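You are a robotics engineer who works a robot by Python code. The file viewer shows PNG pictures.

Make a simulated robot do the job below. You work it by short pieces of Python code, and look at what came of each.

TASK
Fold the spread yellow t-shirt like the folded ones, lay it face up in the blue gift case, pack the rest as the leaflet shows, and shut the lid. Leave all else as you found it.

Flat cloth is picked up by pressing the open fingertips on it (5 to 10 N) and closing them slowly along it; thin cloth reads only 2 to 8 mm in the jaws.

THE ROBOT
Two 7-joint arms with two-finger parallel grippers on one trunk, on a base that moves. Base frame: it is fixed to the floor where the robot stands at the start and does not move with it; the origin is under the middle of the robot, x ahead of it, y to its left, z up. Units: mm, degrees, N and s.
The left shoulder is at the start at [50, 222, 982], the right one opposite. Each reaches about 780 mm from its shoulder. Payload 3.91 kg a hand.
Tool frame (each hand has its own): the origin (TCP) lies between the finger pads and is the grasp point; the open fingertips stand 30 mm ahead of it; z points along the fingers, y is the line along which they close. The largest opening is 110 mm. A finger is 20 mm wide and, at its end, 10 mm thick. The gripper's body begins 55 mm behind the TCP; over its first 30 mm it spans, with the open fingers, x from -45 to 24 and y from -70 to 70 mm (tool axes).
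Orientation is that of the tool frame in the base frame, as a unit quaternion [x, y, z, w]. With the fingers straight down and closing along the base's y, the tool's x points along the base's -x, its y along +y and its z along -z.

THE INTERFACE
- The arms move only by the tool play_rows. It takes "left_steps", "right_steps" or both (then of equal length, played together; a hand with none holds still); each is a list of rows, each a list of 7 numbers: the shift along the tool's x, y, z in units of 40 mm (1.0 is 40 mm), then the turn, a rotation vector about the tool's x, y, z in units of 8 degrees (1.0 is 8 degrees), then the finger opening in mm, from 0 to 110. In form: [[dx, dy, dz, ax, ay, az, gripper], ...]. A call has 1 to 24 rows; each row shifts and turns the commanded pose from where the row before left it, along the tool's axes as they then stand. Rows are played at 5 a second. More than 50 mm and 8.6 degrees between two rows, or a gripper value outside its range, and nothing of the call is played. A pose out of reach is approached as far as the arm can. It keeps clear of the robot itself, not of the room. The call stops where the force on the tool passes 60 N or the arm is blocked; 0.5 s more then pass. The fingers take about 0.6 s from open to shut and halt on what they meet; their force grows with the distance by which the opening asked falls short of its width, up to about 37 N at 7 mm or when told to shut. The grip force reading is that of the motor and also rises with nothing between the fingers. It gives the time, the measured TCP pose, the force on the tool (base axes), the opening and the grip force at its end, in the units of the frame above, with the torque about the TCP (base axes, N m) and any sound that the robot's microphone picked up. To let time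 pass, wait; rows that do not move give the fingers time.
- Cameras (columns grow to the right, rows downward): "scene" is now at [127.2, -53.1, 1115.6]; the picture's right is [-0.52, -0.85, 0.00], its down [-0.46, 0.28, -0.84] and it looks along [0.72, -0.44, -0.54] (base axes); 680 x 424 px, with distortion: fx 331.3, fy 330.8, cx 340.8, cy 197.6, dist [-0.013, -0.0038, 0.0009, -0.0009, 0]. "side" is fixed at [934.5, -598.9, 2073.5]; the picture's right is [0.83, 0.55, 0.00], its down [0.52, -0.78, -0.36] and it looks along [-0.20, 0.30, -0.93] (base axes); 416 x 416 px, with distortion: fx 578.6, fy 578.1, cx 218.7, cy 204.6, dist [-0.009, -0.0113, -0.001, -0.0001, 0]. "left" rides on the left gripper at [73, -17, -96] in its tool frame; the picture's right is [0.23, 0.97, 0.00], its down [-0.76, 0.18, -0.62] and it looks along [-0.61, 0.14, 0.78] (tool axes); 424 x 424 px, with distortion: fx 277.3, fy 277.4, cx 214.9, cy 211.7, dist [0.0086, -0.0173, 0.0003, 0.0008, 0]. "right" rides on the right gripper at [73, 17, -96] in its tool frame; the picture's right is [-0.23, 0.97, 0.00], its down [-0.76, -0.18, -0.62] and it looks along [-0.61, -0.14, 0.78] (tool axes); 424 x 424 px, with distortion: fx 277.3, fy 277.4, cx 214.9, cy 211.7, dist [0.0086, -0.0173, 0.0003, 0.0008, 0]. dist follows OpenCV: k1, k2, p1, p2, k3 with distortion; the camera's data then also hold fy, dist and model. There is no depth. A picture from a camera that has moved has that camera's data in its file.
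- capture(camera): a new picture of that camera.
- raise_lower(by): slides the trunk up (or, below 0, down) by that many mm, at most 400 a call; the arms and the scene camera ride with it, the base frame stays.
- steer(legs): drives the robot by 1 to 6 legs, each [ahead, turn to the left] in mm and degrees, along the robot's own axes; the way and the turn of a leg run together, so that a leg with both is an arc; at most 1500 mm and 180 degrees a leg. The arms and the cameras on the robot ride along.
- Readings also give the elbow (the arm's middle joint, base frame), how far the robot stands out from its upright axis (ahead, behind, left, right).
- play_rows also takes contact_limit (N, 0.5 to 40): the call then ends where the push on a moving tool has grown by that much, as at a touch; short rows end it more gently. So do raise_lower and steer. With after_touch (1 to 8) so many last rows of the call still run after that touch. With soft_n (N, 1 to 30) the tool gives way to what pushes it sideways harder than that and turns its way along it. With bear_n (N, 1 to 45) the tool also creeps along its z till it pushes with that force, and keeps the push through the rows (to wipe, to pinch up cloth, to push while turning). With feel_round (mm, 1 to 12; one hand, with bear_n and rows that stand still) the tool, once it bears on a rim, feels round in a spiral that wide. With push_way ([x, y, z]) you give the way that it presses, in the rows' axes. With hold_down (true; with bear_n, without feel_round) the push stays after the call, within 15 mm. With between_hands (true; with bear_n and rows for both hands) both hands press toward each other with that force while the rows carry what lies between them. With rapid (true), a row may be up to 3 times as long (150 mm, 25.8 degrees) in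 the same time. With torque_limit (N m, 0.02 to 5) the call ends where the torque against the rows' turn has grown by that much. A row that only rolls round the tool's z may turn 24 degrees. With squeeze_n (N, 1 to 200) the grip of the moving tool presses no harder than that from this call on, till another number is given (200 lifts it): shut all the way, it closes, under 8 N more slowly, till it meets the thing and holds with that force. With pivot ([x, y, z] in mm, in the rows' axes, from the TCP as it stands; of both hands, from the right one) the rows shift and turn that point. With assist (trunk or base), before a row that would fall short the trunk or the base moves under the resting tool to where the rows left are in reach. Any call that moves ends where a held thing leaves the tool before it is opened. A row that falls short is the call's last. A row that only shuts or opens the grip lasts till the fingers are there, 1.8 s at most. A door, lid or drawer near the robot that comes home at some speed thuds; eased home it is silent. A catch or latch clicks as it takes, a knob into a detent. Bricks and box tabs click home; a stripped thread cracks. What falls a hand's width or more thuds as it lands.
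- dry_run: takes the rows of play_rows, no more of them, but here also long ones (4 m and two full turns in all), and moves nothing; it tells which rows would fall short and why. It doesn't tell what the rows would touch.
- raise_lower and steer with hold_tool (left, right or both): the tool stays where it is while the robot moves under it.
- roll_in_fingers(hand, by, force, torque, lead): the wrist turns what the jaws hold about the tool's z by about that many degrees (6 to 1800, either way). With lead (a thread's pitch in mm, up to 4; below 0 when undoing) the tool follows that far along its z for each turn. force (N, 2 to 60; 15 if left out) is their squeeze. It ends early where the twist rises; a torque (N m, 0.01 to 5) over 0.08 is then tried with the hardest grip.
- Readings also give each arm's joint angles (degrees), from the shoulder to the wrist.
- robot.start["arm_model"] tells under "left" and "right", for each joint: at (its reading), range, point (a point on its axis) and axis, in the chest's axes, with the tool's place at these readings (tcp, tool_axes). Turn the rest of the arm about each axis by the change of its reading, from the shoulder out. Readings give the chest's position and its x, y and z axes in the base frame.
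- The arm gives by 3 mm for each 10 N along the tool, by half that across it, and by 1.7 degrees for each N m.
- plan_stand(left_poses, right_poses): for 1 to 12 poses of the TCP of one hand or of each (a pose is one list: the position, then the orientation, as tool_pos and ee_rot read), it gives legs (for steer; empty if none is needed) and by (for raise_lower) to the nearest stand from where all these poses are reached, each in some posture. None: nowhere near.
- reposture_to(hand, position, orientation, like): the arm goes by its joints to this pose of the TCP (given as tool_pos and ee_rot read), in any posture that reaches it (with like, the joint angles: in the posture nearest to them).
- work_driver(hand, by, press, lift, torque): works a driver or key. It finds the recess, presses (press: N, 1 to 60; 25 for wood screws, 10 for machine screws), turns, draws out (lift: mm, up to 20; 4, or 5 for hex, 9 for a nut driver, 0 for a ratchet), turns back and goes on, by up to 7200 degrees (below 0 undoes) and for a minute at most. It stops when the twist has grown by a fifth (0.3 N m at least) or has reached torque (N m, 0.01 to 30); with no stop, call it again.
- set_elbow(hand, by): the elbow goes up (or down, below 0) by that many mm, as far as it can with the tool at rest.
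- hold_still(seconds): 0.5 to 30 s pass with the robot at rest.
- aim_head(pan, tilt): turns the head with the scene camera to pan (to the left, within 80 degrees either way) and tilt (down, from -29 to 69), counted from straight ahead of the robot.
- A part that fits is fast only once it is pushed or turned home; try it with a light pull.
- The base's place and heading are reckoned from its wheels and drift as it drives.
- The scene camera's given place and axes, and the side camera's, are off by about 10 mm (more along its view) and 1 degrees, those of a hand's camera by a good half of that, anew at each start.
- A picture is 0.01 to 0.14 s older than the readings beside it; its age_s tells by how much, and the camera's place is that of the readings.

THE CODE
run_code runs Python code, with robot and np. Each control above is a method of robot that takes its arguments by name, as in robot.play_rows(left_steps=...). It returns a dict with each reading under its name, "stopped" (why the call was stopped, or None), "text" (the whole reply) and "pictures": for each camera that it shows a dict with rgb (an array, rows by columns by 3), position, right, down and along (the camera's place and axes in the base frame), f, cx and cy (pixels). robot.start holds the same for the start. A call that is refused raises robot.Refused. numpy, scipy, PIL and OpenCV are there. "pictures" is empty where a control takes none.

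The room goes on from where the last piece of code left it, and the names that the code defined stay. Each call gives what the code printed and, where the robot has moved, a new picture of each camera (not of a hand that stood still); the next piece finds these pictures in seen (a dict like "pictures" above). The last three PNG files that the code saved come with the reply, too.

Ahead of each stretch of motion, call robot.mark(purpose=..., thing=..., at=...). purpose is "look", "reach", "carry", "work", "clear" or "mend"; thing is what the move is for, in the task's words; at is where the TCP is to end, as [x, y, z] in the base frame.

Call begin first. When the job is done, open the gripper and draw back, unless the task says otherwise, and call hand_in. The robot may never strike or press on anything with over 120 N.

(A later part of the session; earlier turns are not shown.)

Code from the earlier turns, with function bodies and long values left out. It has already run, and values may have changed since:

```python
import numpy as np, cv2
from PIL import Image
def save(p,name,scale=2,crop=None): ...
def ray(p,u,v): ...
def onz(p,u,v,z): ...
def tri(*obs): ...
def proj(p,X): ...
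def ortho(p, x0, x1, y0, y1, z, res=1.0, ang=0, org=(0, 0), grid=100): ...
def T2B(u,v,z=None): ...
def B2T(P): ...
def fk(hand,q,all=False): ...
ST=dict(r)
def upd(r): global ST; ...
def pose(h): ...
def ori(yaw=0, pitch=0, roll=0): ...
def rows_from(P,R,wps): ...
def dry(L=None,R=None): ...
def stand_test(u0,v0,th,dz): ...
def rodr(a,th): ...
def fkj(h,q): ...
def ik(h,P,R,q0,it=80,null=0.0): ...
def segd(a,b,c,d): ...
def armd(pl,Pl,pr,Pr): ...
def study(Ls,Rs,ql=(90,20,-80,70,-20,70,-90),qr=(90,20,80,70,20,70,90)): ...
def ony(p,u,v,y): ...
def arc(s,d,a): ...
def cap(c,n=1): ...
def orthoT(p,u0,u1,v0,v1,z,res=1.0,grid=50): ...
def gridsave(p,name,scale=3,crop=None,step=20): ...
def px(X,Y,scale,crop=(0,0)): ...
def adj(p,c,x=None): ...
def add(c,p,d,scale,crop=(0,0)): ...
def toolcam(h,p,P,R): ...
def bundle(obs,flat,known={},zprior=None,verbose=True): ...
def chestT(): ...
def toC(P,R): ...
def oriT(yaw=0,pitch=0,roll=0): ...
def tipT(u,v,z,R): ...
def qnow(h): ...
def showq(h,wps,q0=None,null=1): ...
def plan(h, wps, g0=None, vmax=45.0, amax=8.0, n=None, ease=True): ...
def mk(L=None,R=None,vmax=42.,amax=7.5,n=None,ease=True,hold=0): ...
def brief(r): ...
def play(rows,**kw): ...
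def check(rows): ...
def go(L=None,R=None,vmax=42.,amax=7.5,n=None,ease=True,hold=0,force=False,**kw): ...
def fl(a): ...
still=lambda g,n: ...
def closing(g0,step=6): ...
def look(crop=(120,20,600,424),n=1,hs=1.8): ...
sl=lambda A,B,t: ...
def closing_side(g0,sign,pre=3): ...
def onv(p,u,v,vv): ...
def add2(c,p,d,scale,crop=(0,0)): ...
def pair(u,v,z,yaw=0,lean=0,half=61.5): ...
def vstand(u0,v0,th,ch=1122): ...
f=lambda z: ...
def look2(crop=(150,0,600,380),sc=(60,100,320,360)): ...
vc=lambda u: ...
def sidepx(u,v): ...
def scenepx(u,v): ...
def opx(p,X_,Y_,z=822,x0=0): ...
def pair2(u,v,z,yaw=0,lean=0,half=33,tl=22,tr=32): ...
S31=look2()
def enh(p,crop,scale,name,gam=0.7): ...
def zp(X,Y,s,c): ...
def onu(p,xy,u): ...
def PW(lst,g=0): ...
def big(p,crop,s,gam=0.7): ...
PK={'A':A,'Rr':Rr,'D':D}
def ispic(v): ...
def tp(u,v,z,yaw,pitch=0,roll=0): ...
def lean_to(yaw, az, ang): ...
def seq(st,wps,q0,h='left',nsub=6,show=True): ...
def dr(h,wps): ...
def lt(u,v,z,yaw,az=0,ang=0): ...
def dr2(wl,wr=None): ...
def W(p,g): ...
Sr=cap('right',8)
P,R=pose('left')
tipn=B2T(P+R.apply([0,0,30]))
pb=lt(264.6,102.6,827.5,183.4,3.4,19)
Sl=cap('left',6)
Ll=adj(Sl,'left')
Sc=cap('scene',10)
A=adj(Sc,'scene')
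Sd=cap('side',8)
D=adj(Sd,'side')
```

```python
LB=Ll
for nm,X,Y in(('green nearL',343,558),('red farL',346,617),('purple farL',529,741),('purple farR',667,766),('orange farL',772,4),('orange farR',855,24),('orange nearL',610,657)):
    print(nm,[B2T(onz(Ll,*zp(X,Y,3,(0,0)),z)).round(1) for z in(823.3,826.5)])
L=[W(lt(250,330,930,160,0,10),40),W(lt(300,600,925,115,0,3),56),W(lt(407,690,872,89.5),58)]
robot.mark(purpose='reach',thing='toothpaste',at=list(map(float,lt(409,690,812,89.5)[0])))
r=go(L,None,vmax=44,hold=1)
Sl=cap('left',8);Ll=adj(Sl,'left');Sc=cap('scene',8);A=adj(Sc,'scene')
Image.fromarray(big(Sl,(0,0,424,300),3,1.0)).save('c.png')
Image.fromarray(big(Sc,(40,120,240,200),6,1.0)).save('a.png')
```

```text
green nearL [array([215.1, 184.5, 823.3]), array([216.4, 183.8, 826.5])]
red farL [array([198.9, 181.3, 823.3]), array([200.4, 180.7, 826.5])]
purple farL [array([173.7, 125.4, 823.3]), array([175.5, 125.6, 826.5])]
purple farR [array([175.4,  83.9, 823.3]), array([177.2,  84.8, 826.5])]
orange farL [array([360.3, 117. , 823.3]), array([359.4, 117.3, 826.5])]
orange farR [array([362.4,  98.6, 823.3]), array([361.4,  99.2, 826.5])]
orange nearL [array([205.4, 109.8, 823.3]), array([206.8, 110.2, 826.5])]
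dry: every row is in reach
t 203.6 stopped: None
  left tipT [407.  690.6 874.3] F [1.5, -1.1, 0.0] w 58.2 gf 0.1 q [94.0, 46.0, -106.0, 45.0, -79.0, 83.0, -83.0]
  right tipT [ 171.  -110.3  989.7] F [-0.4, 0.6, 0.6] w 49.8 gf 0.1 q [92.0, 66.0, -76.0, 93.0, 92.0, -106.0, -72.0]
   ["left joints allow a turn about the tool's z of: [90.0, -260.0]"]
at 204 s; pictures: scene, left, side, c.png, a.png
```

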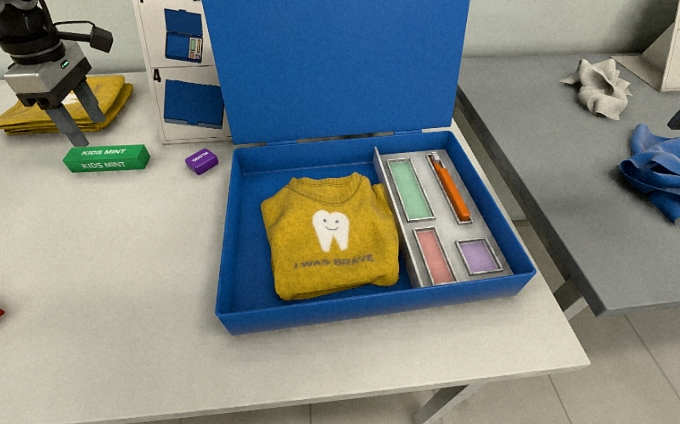

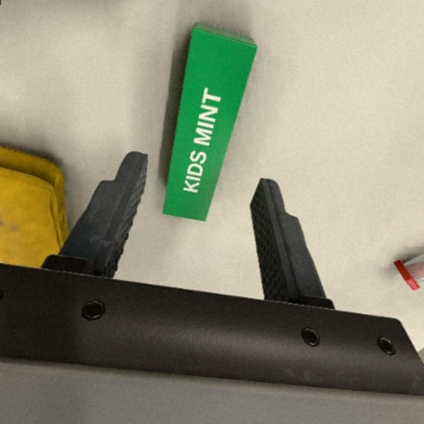

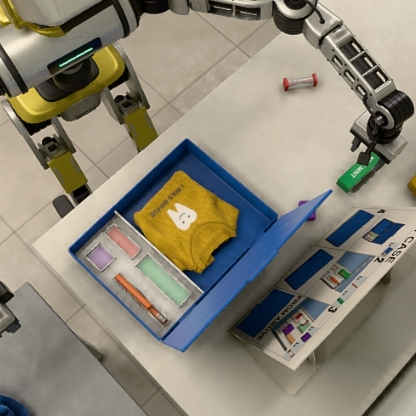

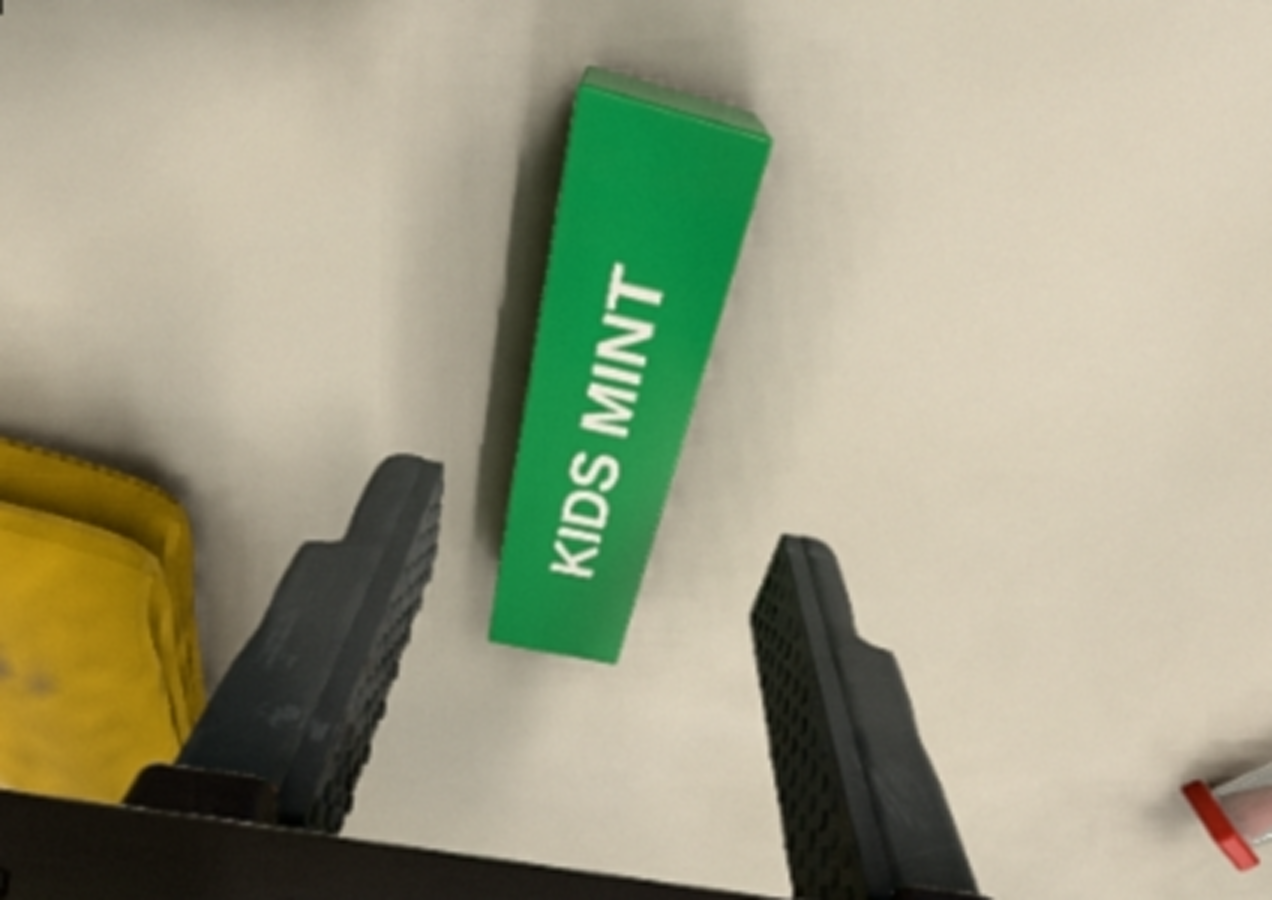

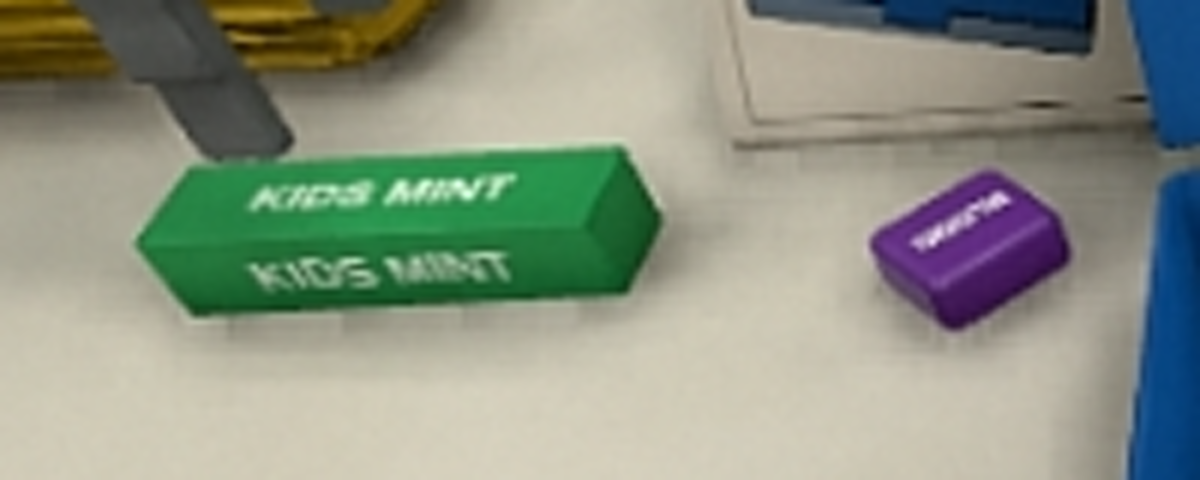

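```python
cs=(40,120)
cor=[((582,85),(622,146)),((772,140),(584,228)),((617,663),(136,241)),((490,641),(192,168))]
for a,b in cor:
    x,e=tri((Ll,*zp(*a,3,(0,0))),(A,*zp(*b,6,cs)));print(B2T(x).round(1),e)
for z in(827,829,831,833):
    X=np.array([B2T(onz(Ll,*zp(*a,3,(0,0)),z)) for a,b in cor]);d=(X[2]+X[3]-X[0]-X[1])/2
    print(z,X.mean(0).round(1),'len',np.linalg.norm(d).round(1),'w',np.linalg.norm(X[0]-X[1]).round(1),np.linalg.norm(X[2]-X[3]).round(1),'yaw',np.degrees(np.arctan2(d[1],d[0])).round(2))
for a in((588,67),(757,116)): print('bottom',B2T(onz(Ll,*zp(*a,3,(0,0)),800.5)).round(1))
for z in(829,): print([B2T(onz(Ll,*zp(*a,3,(0,0)),z)).round(1) for a,b in cor])
```

```text
[425.9 629.  830.5] [0.2, 0.2]
[391.3 630.1 827.7] [0.1, 0.1]
[393.3 756.4 830.5] [0.7, 0.7]
[427.6 756.5 829.9] [0.4, 0.4]
827 [409.5 694.2 827. ] len 128.8 w 34.8 34.9 yaw 89.23
829 [409.6 693.2 829. ] len 127.3 w 34.4 34.5 yaw 89.23
831 [409.7 692.2 831. ] len 125.8 w 34.0 34.1 yaw 89.23
833 [409.8 691.2 833. ] len 124.3 w 33.5 33.7 yaw 89.23
bottom [426.3 629.3 800.5]
bottom [391.1 629.8 800.5]
[array([425.9, 629.3, 829. ]), array([391.6, 629.8, 829. ]), array([393.2, 756.9, 829. ]), array([427.7, 756.7, 829. ])]
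at 204 s; pictures: none, as the robot has not moved
```

```python
g=lt(409,693.1,812,89.2)
r=go([W(lt(408.7,692.8,840,89.2),54),W(g,50)],None,vmax=20)
r=play({'left_steps':still(0,1)},squeeze_n=12)
Sl=cap('left',6);Ll=adj(Sl,'left');GP=pose('left');LP=Ll
Image.fromarray(big(Sl,(0,0,424,300),3,1.0)).save('c.png')
```

```text
dry: every row is in reach
t 204.9 stopped: None
  left tipT [408.9 692.9 811.8] F [1.3, 0.2, 2.1] w 49.2 gf 0.1 q [86.0, 43.0, -105.0, 40.0, -78.0, 76.0, -87.0]
  right tipT [ 170.9 -110.2  989.8] F [0.2, 0.5, 0.1] w 49.8 gf 0.2 q [92.0, 66.0, -76.0, 93.0, 92.0, -106.0, -72.0]
   ["left joints allow a turn about the tool's z of: [80.0, -260.0]"]
t 206.3 stopped: None
  left tipT [408.7 693.1 811.8] F [1.0, 0.0, 2.3] w 35.4 gf 9.2 q [86.0, 43.0, -105.0, 40.0, -78.0, 76.0, -87.0]
  right tipT [ 170.9 -110.2  989.8] F [0.2, 0.6, 0.0] w 49.8 gf 0.1 q [92.0, 66.0, -76.0, 93.0, 92.0, -106.0, -72.0]
   ["left joints allow a turn about the tool's z of: [80.0, -260.0]"]
at 206 s; pictures: scene, left, side, c.png
```

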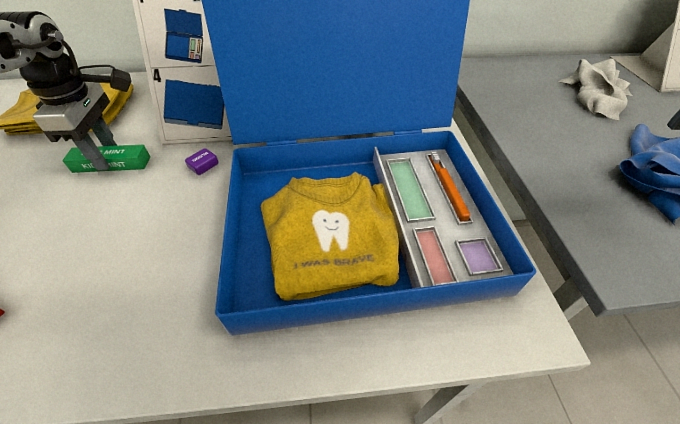

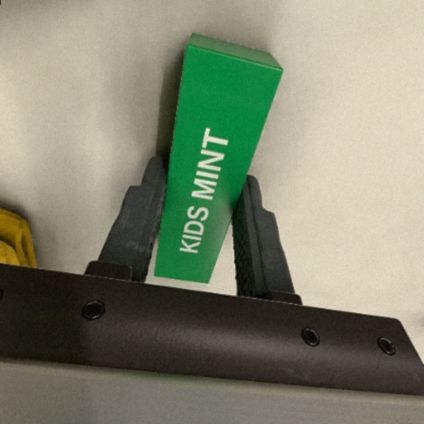

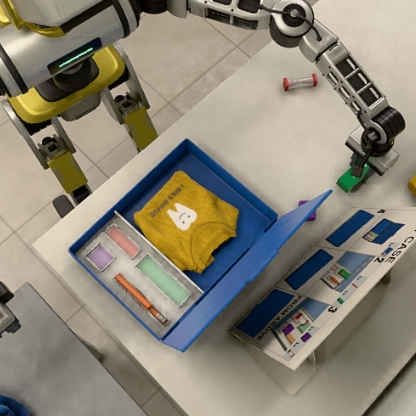

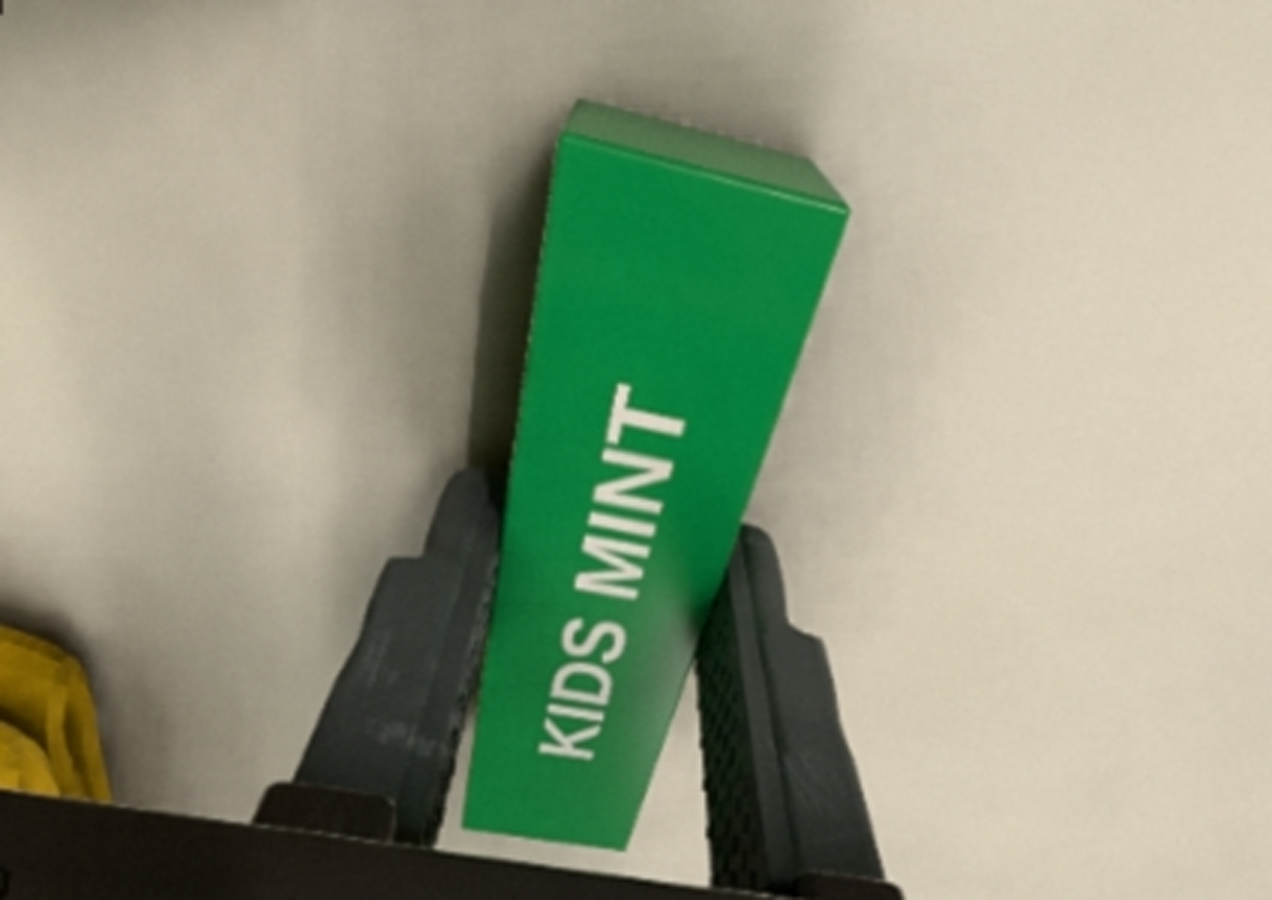

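```python
cor2=[(562,133),(850,211),(626,851),(463,828)]
for z in(826,828,830):
    X=np.array([B2T(onz(Ll,*zp(*a,3,(0,0)),z)) for a in cor2]);d=(X[2]+X[3]-X[0]-X[1])/2
    print(z,X.mean(0).round(1),'len',np.linalg.norm(d).round(1),'w',np.linalg.norm(X[0]-X[1]).round(1),np.linalg.norm(X[2]-X[3]).round(1),'yaw',np.degrees(np.arctan2(d[1],d[0])).round(2), X[0].round(1))
for a in((579,99),(809,159)): print('bottom',B2T(onz(Ll,*zp(*a,3,(0,0)),800.5)).round(1))
pp=lt(285.3,166.7,850,3.1)
L=[W(lt(395,685,865,86),0),W(lt(295,560,915,55),0),W(lt(270,350,915,22),0),W(lt(283,185,888,4),0),W(pp,0)]
robot.mark(purpose='carry',thing='toothpaste',at=list(map(float,lt(285.3,166.7,832,3.1)[0])))
r=go(L,None,vmax=42,hold=1)
Sl=cap('left',8);Ll=adj(Sl,'left');Sc=cap('scene',6);A=adj(Sc,'scene')
Image.fromarray(big(Sl,(0,0,424,300),3,1.0)).save('c.png')
P,R=pose('left');tipn=B2T(P+R.apply([0,0,30]));print(tipn,'rot err',np.degrees((R*pp[1].inv()).as_rotvec()).round(2))
Image.fromarray(np.hstack([orthoT(Ll,195,365,135,200,z,0.18,grid=5) for z in(tipn[2]+16,tipn[2]-11.3,825)])).save('a.png')
```

```text
826 [409.  695.6 826. ] len 130.7 w 35.4 35.4 yaw 89.16 [425.8 629.8 826. ]
828 [409.2 694.1 828. ] len 128.4 w 34.8 34.8 yaw 89.16 [425.7 629.5 828. ]
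830 [409.4 692.6 830. ] len 126.0 w 34.1 34.1 yaw 89.16 [425.6 629.2 830. ]
bottom [425.5 629.3 800.5]
bottom [391.9 629.7 800.5]
dry: every row is in reach
t 210.6 stopped: None
  left tipT [285.  166.7 849.7] F [-0.6, 2.0, -0.8] w 35.4 gf 9.3 q [89.0, -13.0, -102.0, 43.0, -82.0, 81.0, -113.0]
  right tipT [ 170.8 -110.   990. ] F [0.3, 1.0, 0.1] w 49.8 gf 0.0 q [92.0, 66.0, -76.0, 93.0, 92.0, -106.0, -72.0]
   ["left joints allow a turn about the tool's z of: [60.0, -290.0]"]
[285.  166.7 849.7] rot err [ 0.2 -0.2 -0.2]
at 211 s; pictures: scene, left, side, c.png, a.png
```

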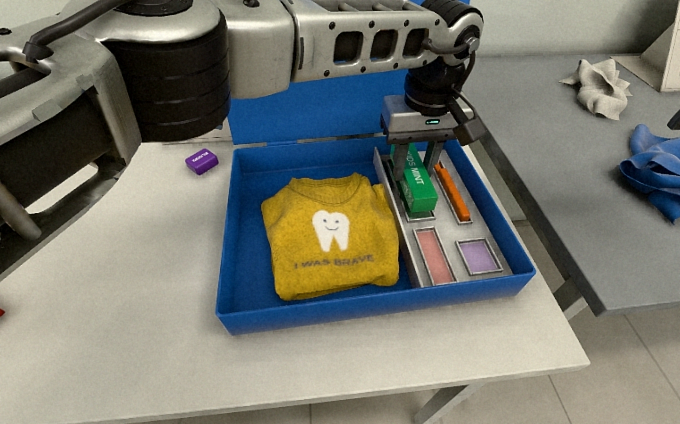

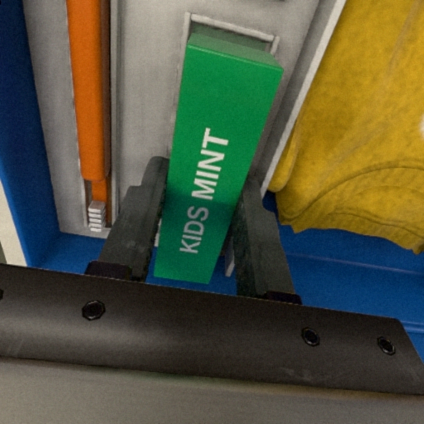

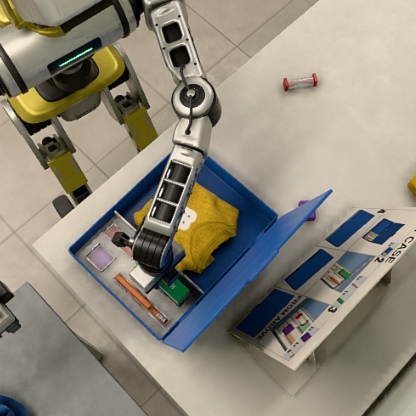

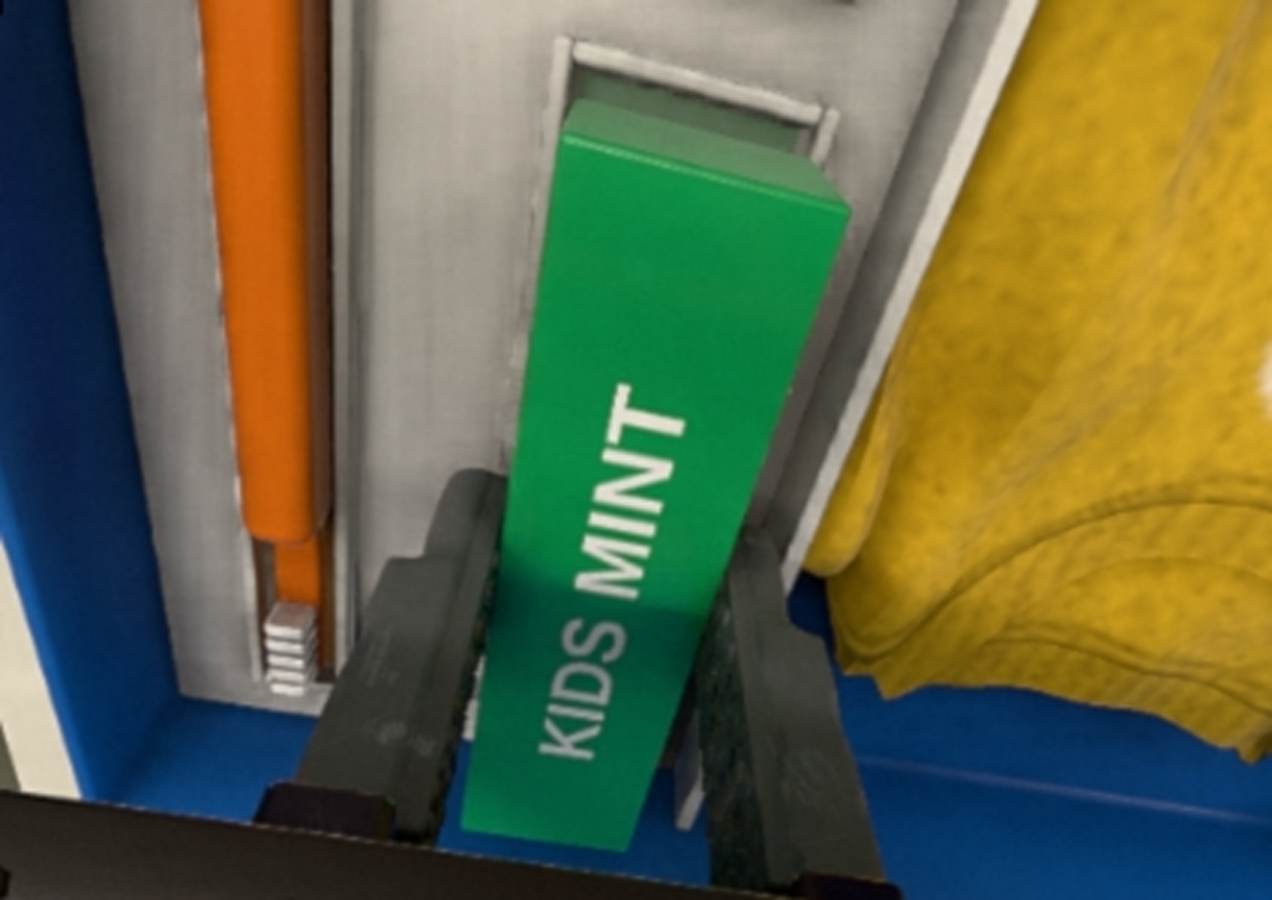

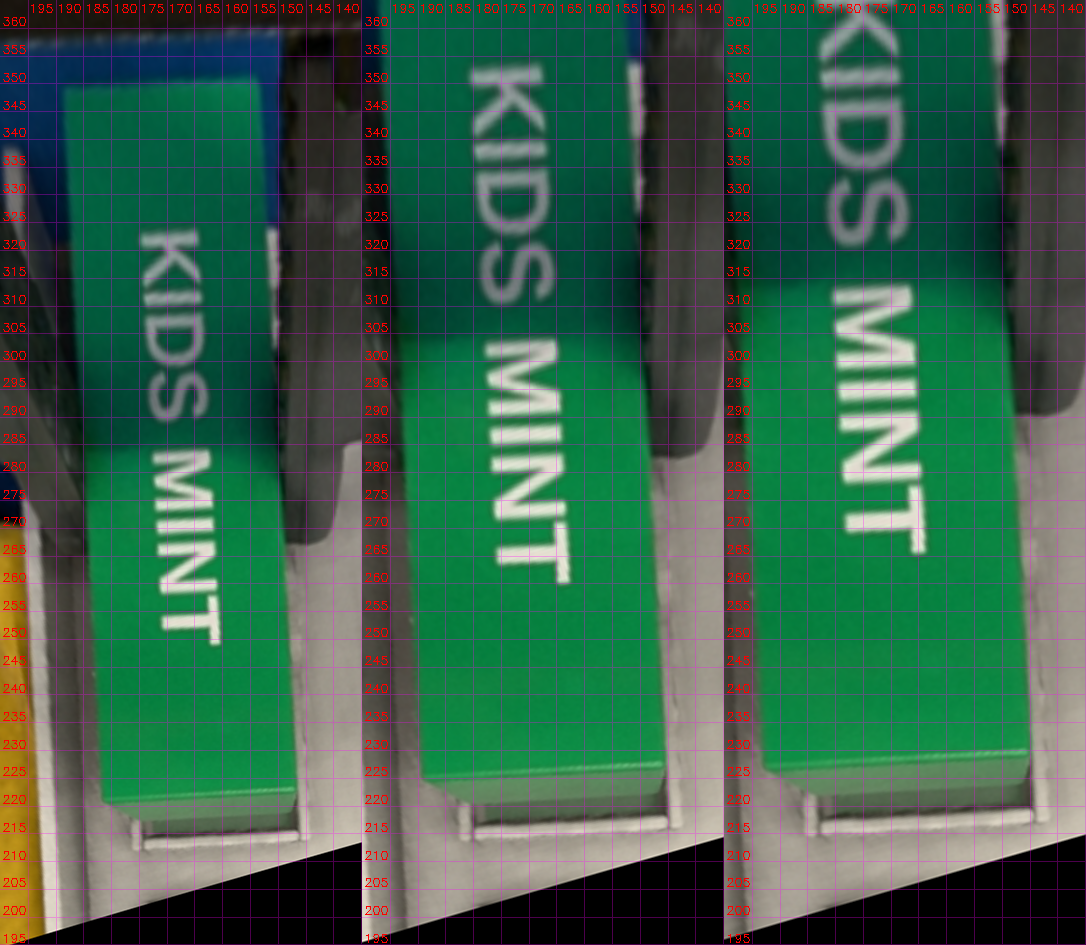

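```python
pp=lt(284.6,166.5,829.5,3.1)
r=go([W(pp,0)],None,n=5,hold=1,contact_limit=6)
Sl=cap('left',6);Ll=adj(Sl,'left');Sc=cap('scene',8);A=adj(Sc,'scene')
Image.fromarray(big(Sl,(100,0,330,300),3,1.0)).save('c.png')
Image.fromarray(big(Sc,(375,135,480,240),8,0.8)).save('a.png')
```

```text
dry: every row is in reach
t 212.3 stopped: stopped in row 6 (left hand): the force on the tool changed by as much as was asked; the commanded pose now lies on the row's line, as far along as the tool got
  left tipT [284.4 166.8 834.9] F [0.7, 0.9, 2.2] w 35.4 gf 10.1 q [87.0, -13.0, -103.0, 43.0, -83.0, 80.0, -113.0]
  right tipT [ 170.8 -110.4  989.7] F [-0.3, 0.7, 0.9] w 49.8 gf 0.1 q [92.0, 66.0, -76.0, 93.0, 92.0, -106.0, -72.0]
   ["left joints allow a turn about the tool's z of: [60.0, -290.0]", "stopped in row 6 (left hand): the force on the tool changed by as much as was asked; the commanded pose now lies on the row's line, as far along as the tool got"]
at 212 s; pictures: scene, left, side, c.png, a.png
```

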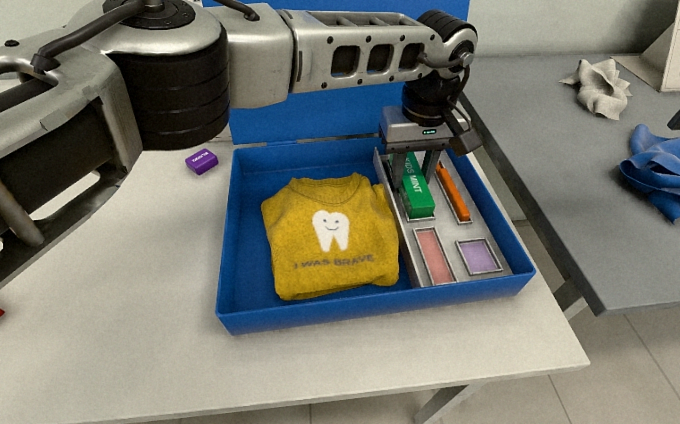

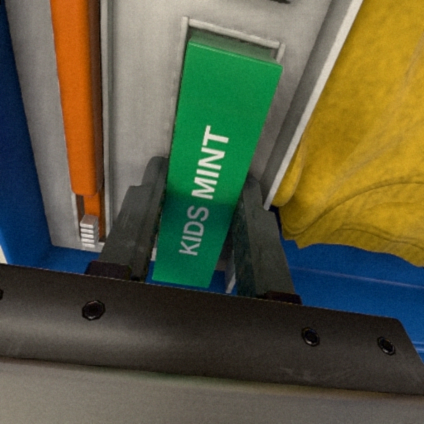

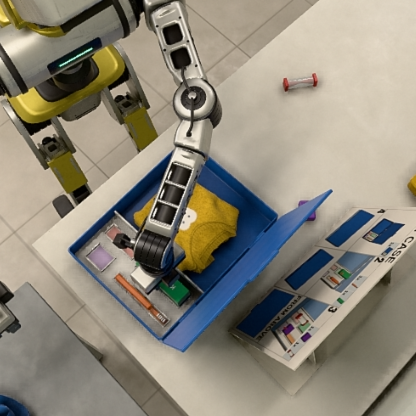

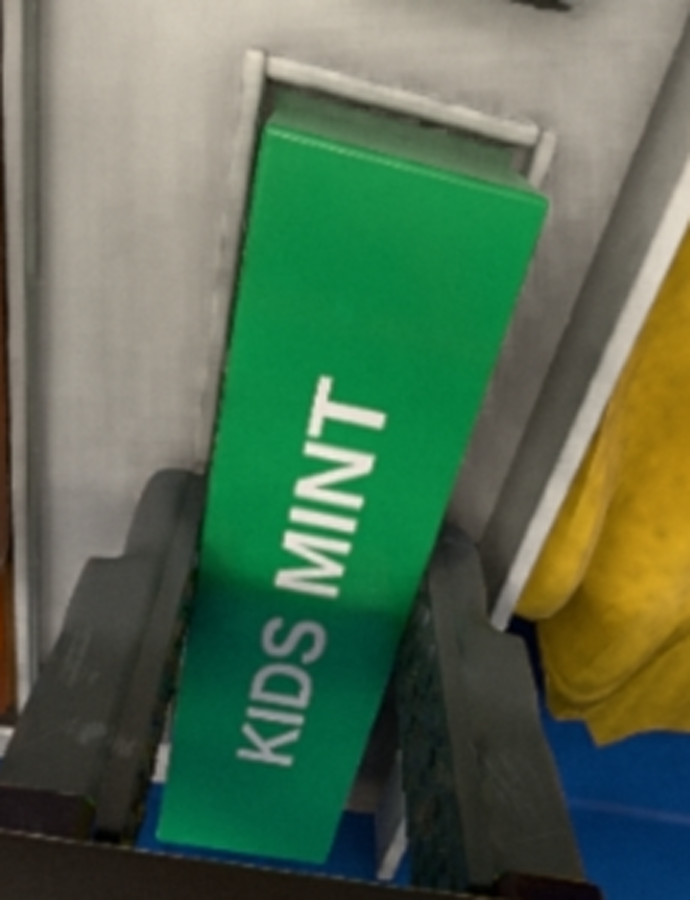

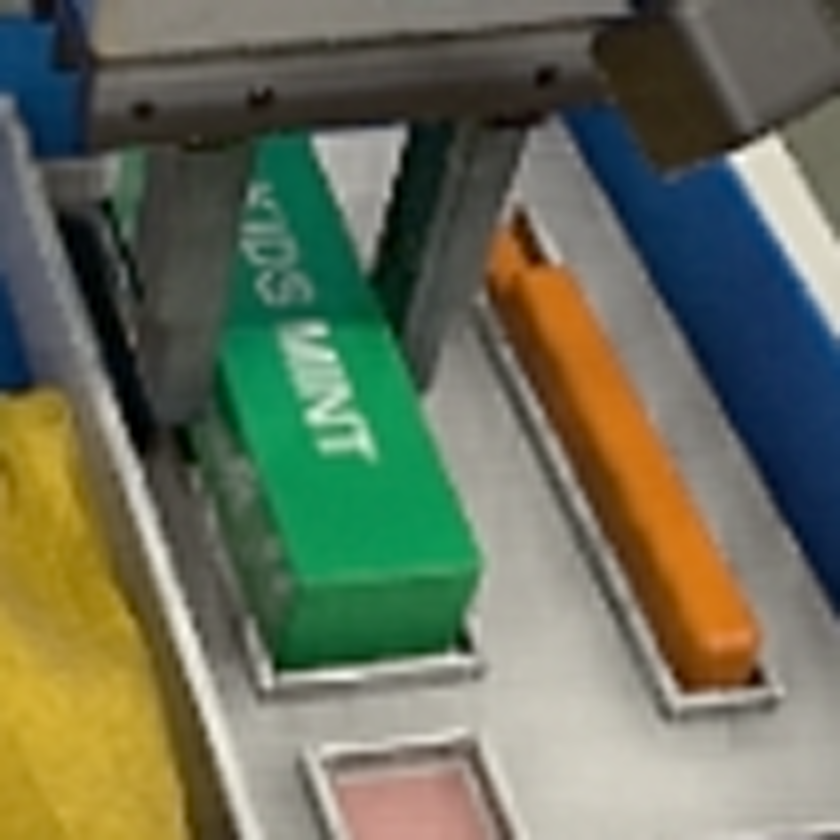

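```python
pp=lt(282.7,166.6,831.5,3.1)
r=go([W(lt(282.7,166.6,835,3.1),0),W(pp,0)],None,n=4,hold=2)
Sl=cap('left',6);Ll=adj(Sl,'left');Sc=cap('scene',8);A=adj(Sc,'scene');Sd=cap('side',8)
Image.fromarray(big(Sl,(100,0,330,300),3,1.0)).save('c.png')
Image.fromarray(big(Sc,(375,135,480,240),8,0.8)).save('a.png')
Image.fromarray(big(Sd,(140,255,210,325),11,0.9)).save('b.png')
```

```text
dry: every row is in reach
t 213.6 stopped: None
  left tipT [283.3 166.4 832. ] F [0.9, -1.3, 1.9] w 35.4 gf 10.2 q [87.0, -13.0, -103.0, 42.0, -83.0, 80.0, -113.0]
  right tipT [ 170.8 -110.3  989.7] F [-0.5, 0.9, 1.0] w 49.8 gf 0.1 q [92.0, 66.0, -76.0, 93.0, 92.0, -106.0, -72.0]
   ["left joints allow a turn about the tool's z of: [60.0, -290.0]"]
at 214 s; pictures: scene, side, c.png, a.png, b.png
```

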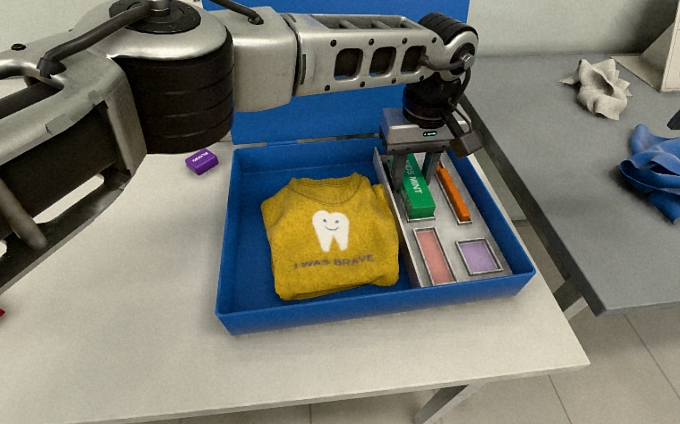

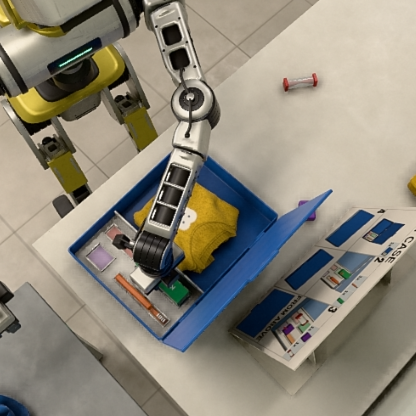

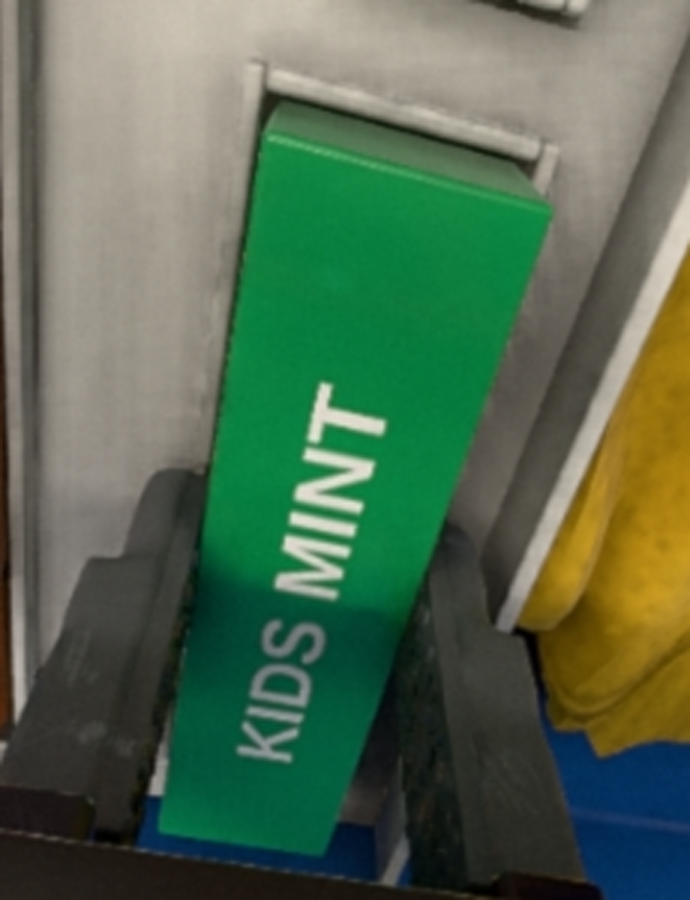

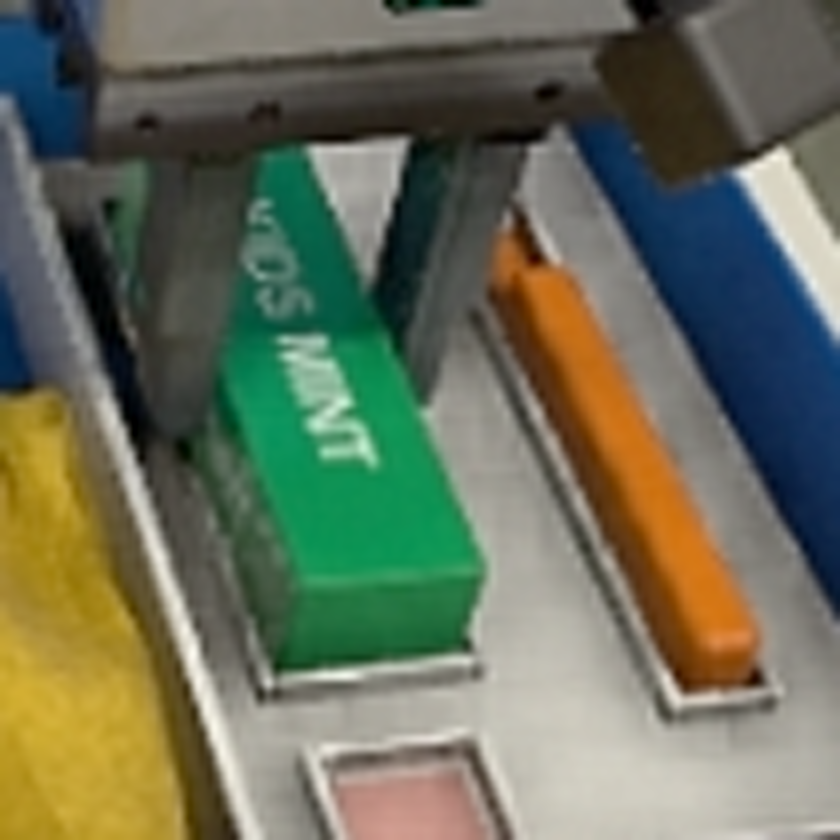

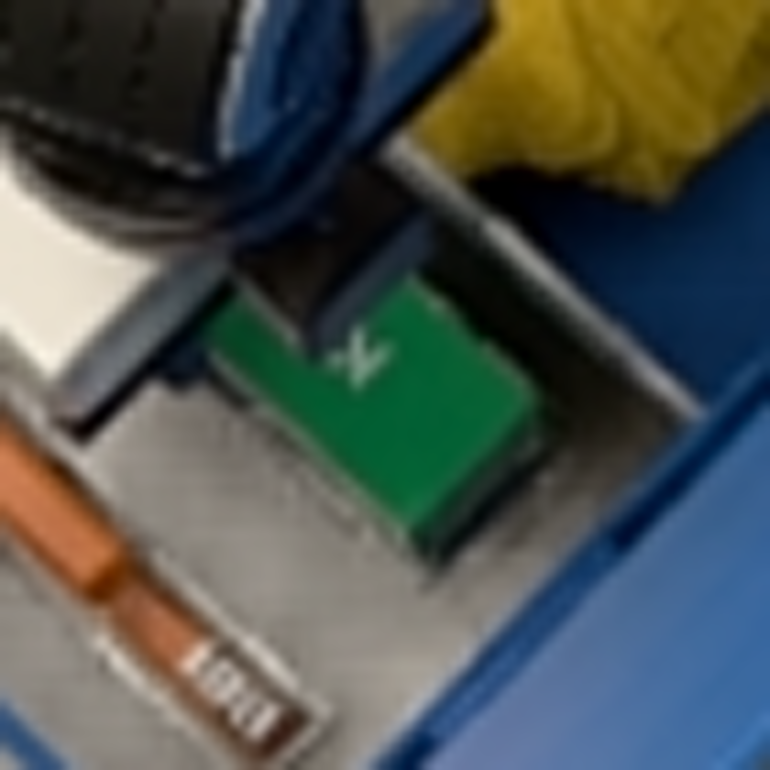

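```python
Image.fromarray(np.hstack([orthoT(p,340,440,470,570,z,0.2,grid=10) for p,z in((A,818),(D,818))])).save('a.png')
Image.fromarray(orthoT(adj(S31['left'],'left'),340,440,470,570,818,0.2,grid=10)).save('b.png')
robot.mark(purpose='clear',thing='toothpaste',at=list(map(float,lt(278,185,890,3.1)[0])))
r=play({'left_steps':still(42,2)})
r=go([W(lt(283.3,166.6,858,3.1),42),W(lt(274,195,895,6),50)],None,vmax=28)
Sl=cap('left',6);Ll=adj(Sl,'left')
Image.fromarray(big(Sl,(0,0,424,300),2.5,1.0)).save('c.png')
```

```text
t 214.4 stopped: None
  left tipT [282.9 166.5 831.5] F [1.6, -1.6, 0.9] w 42.3 gf 0.0 q [87.0, -13.0, -103.0, 42.0, -83.0, 80.0, -113.0]
  right tipT [ 170.9 -110.2  989.8] F [-0.3, 0.8, 1.0] w 49.8 gf 0.0 q [92.0, 66.0, -76.0, 93.0, 92.0, -106.0, -72.0]
   ["left joints allow a turn about the tool's z of: [60.0, -290.0]"]
dry: every row is in reach
t 215.7 stopped: None
  left tipT [274.4 195.1 895.5] F [0.1, -0.6, 0.0] w 50.4 gf 0.2 q [95.0, -4.0, -100.0, 59.0, -81.0, 84.0, -104.0]
  right tipT [ 170.9 -110.3  989.7] F [-0.2, 1.1, 1.1] w 49.8 gf 0.2 q [92.0, 66.0, -76.0, 93.0, 92.0, -106.0, -72.0]
   ["left joints allow a turn about the tool's z of: [60.0, -280.0]"]
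at 216 s; pictures: scene, left, side, a.png, b.png, c.png
```

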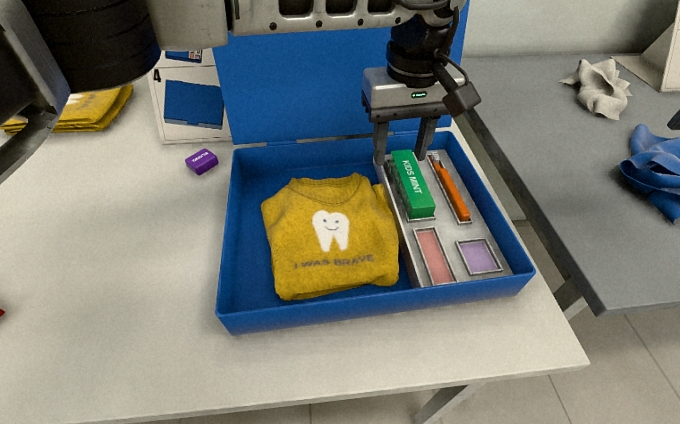

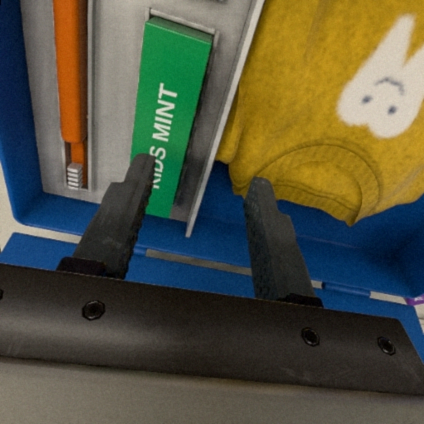

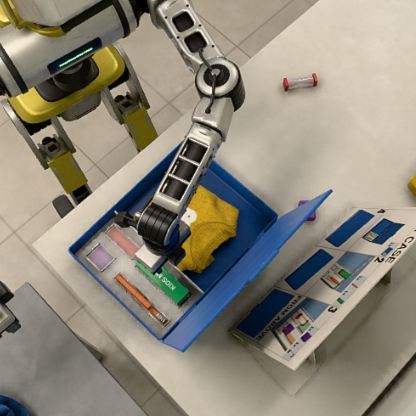

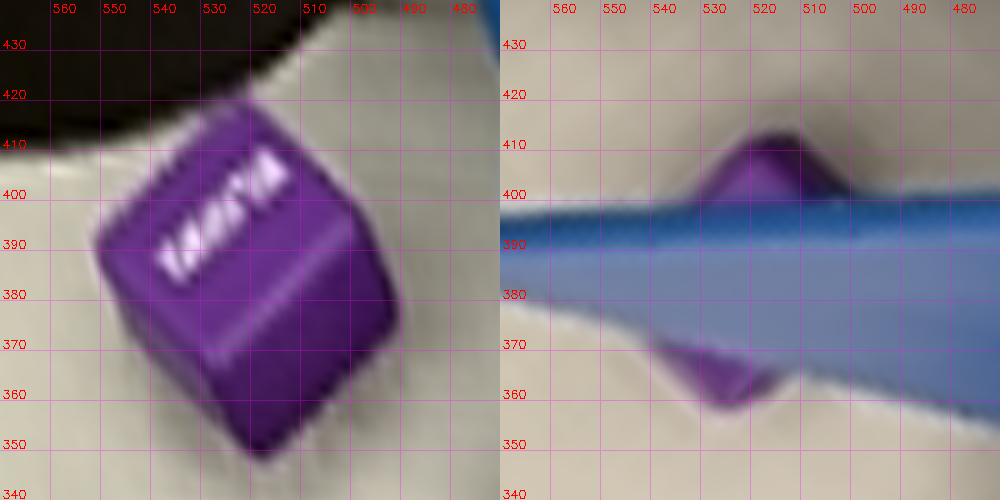

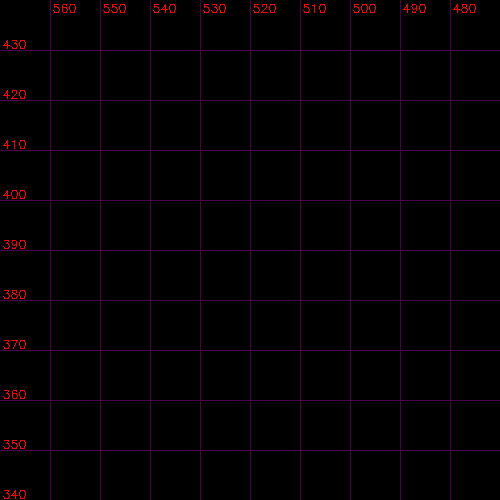

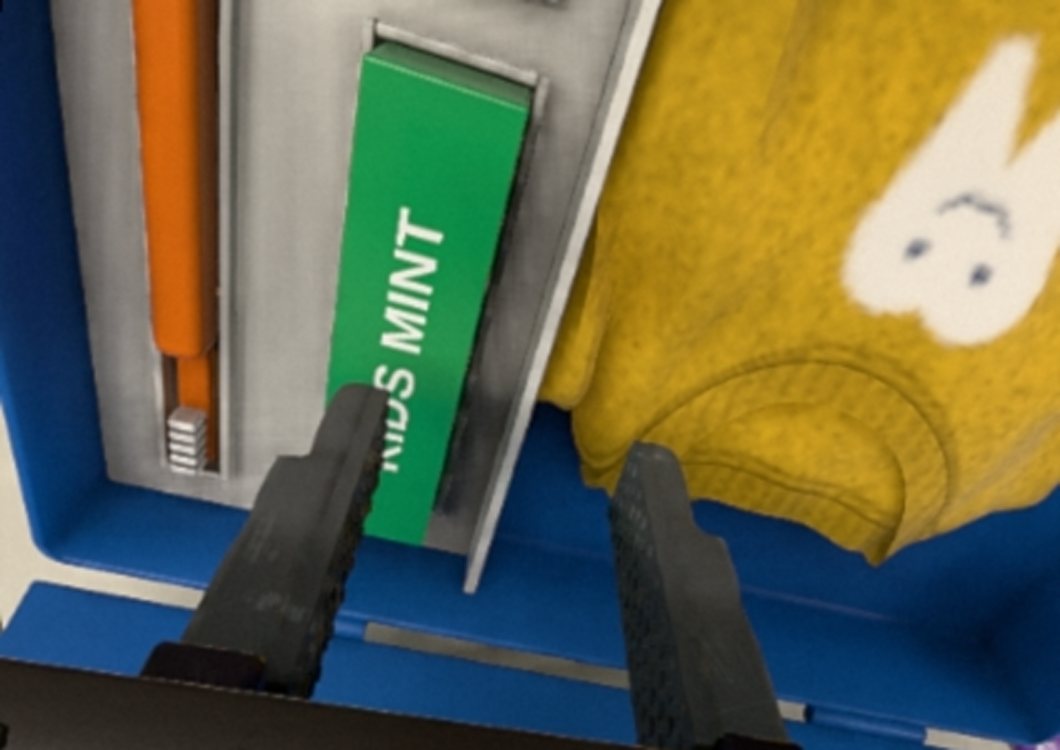

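```python
for ang in(0,8,12):
    print(ang);dr('left',[lt(270,400,915,30,46,ang/2),lt(340,530,880,46,46,ang),lt(391,523,808,46,46,ang),lt(330,520,900,50,50,ang),lt(200,300,915,75,75,ang),lt(148,101.5,880,93,93,ang),lt(148,101.5,828,93,93,ang)])
    q,e,_=ik('left',*toC(*lt(148,101.5,828,93,93,ang)),[87,-13,-103,60,-83,80,0],null=0);print(q.round(),e)
# hand camera housing, measured in the scene picture
Sc=cap('scene',6);A=adj(Sc,'scene');Sd=cap('side',6);D=adj(Sd,'side')
P,R=pose('left');im=big(Sc,(340,20,500,180),6,0.7).copy()
for x in(62,98):
  for y in(-38,-2):
    for z in(-92,-128):
        c=(proj(A,P+R.apply([x,y,z]))[0]-[340,20]+0.5)*6;cv2.circle(im,tuple(int(t) for t in c),4,(255,0,0),-1)
Image.fromarray(im).save('a.png')
```

```text
0
   every row is in reach
[  88.  -19. -103.   62.  -86.   78.    3.] 0.09192614953494299
8
   left hand would fall short: row 6, 7 (row 6: joint 2 at its end (1 is at the shoulder); short by 11.0 mm and 1.0 degrees; no clear posture reaches the last pose from here; it does with the base 100.0 mm ahead and 0.0 to the left; it does with the tool turned by [-12.0, -9.0, -2.0] degrees about the base axes; with assist the robot looks for a place from which the rows are in reach)
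[ 82. -23. -96.  49. -94.  91.  -2.] 33.703313297562
12
   left hand would fall short: row 6, 7 (row 6: joint 2 at its end (1 is at the shoulder); short by 28.0 mm and 2.0 degrees; no clear posture reaches the last pose from here; it does with the tool turned by [-12.0, -9.0, -2.0] degrees about the base axes; with assist the robot looks for a place from which the rows are in reach)
[ 80. -23. -94.  43. -98.  96.  -5.] 71.51284447229504
at 216 s; pictures: scene, side, a.png
```

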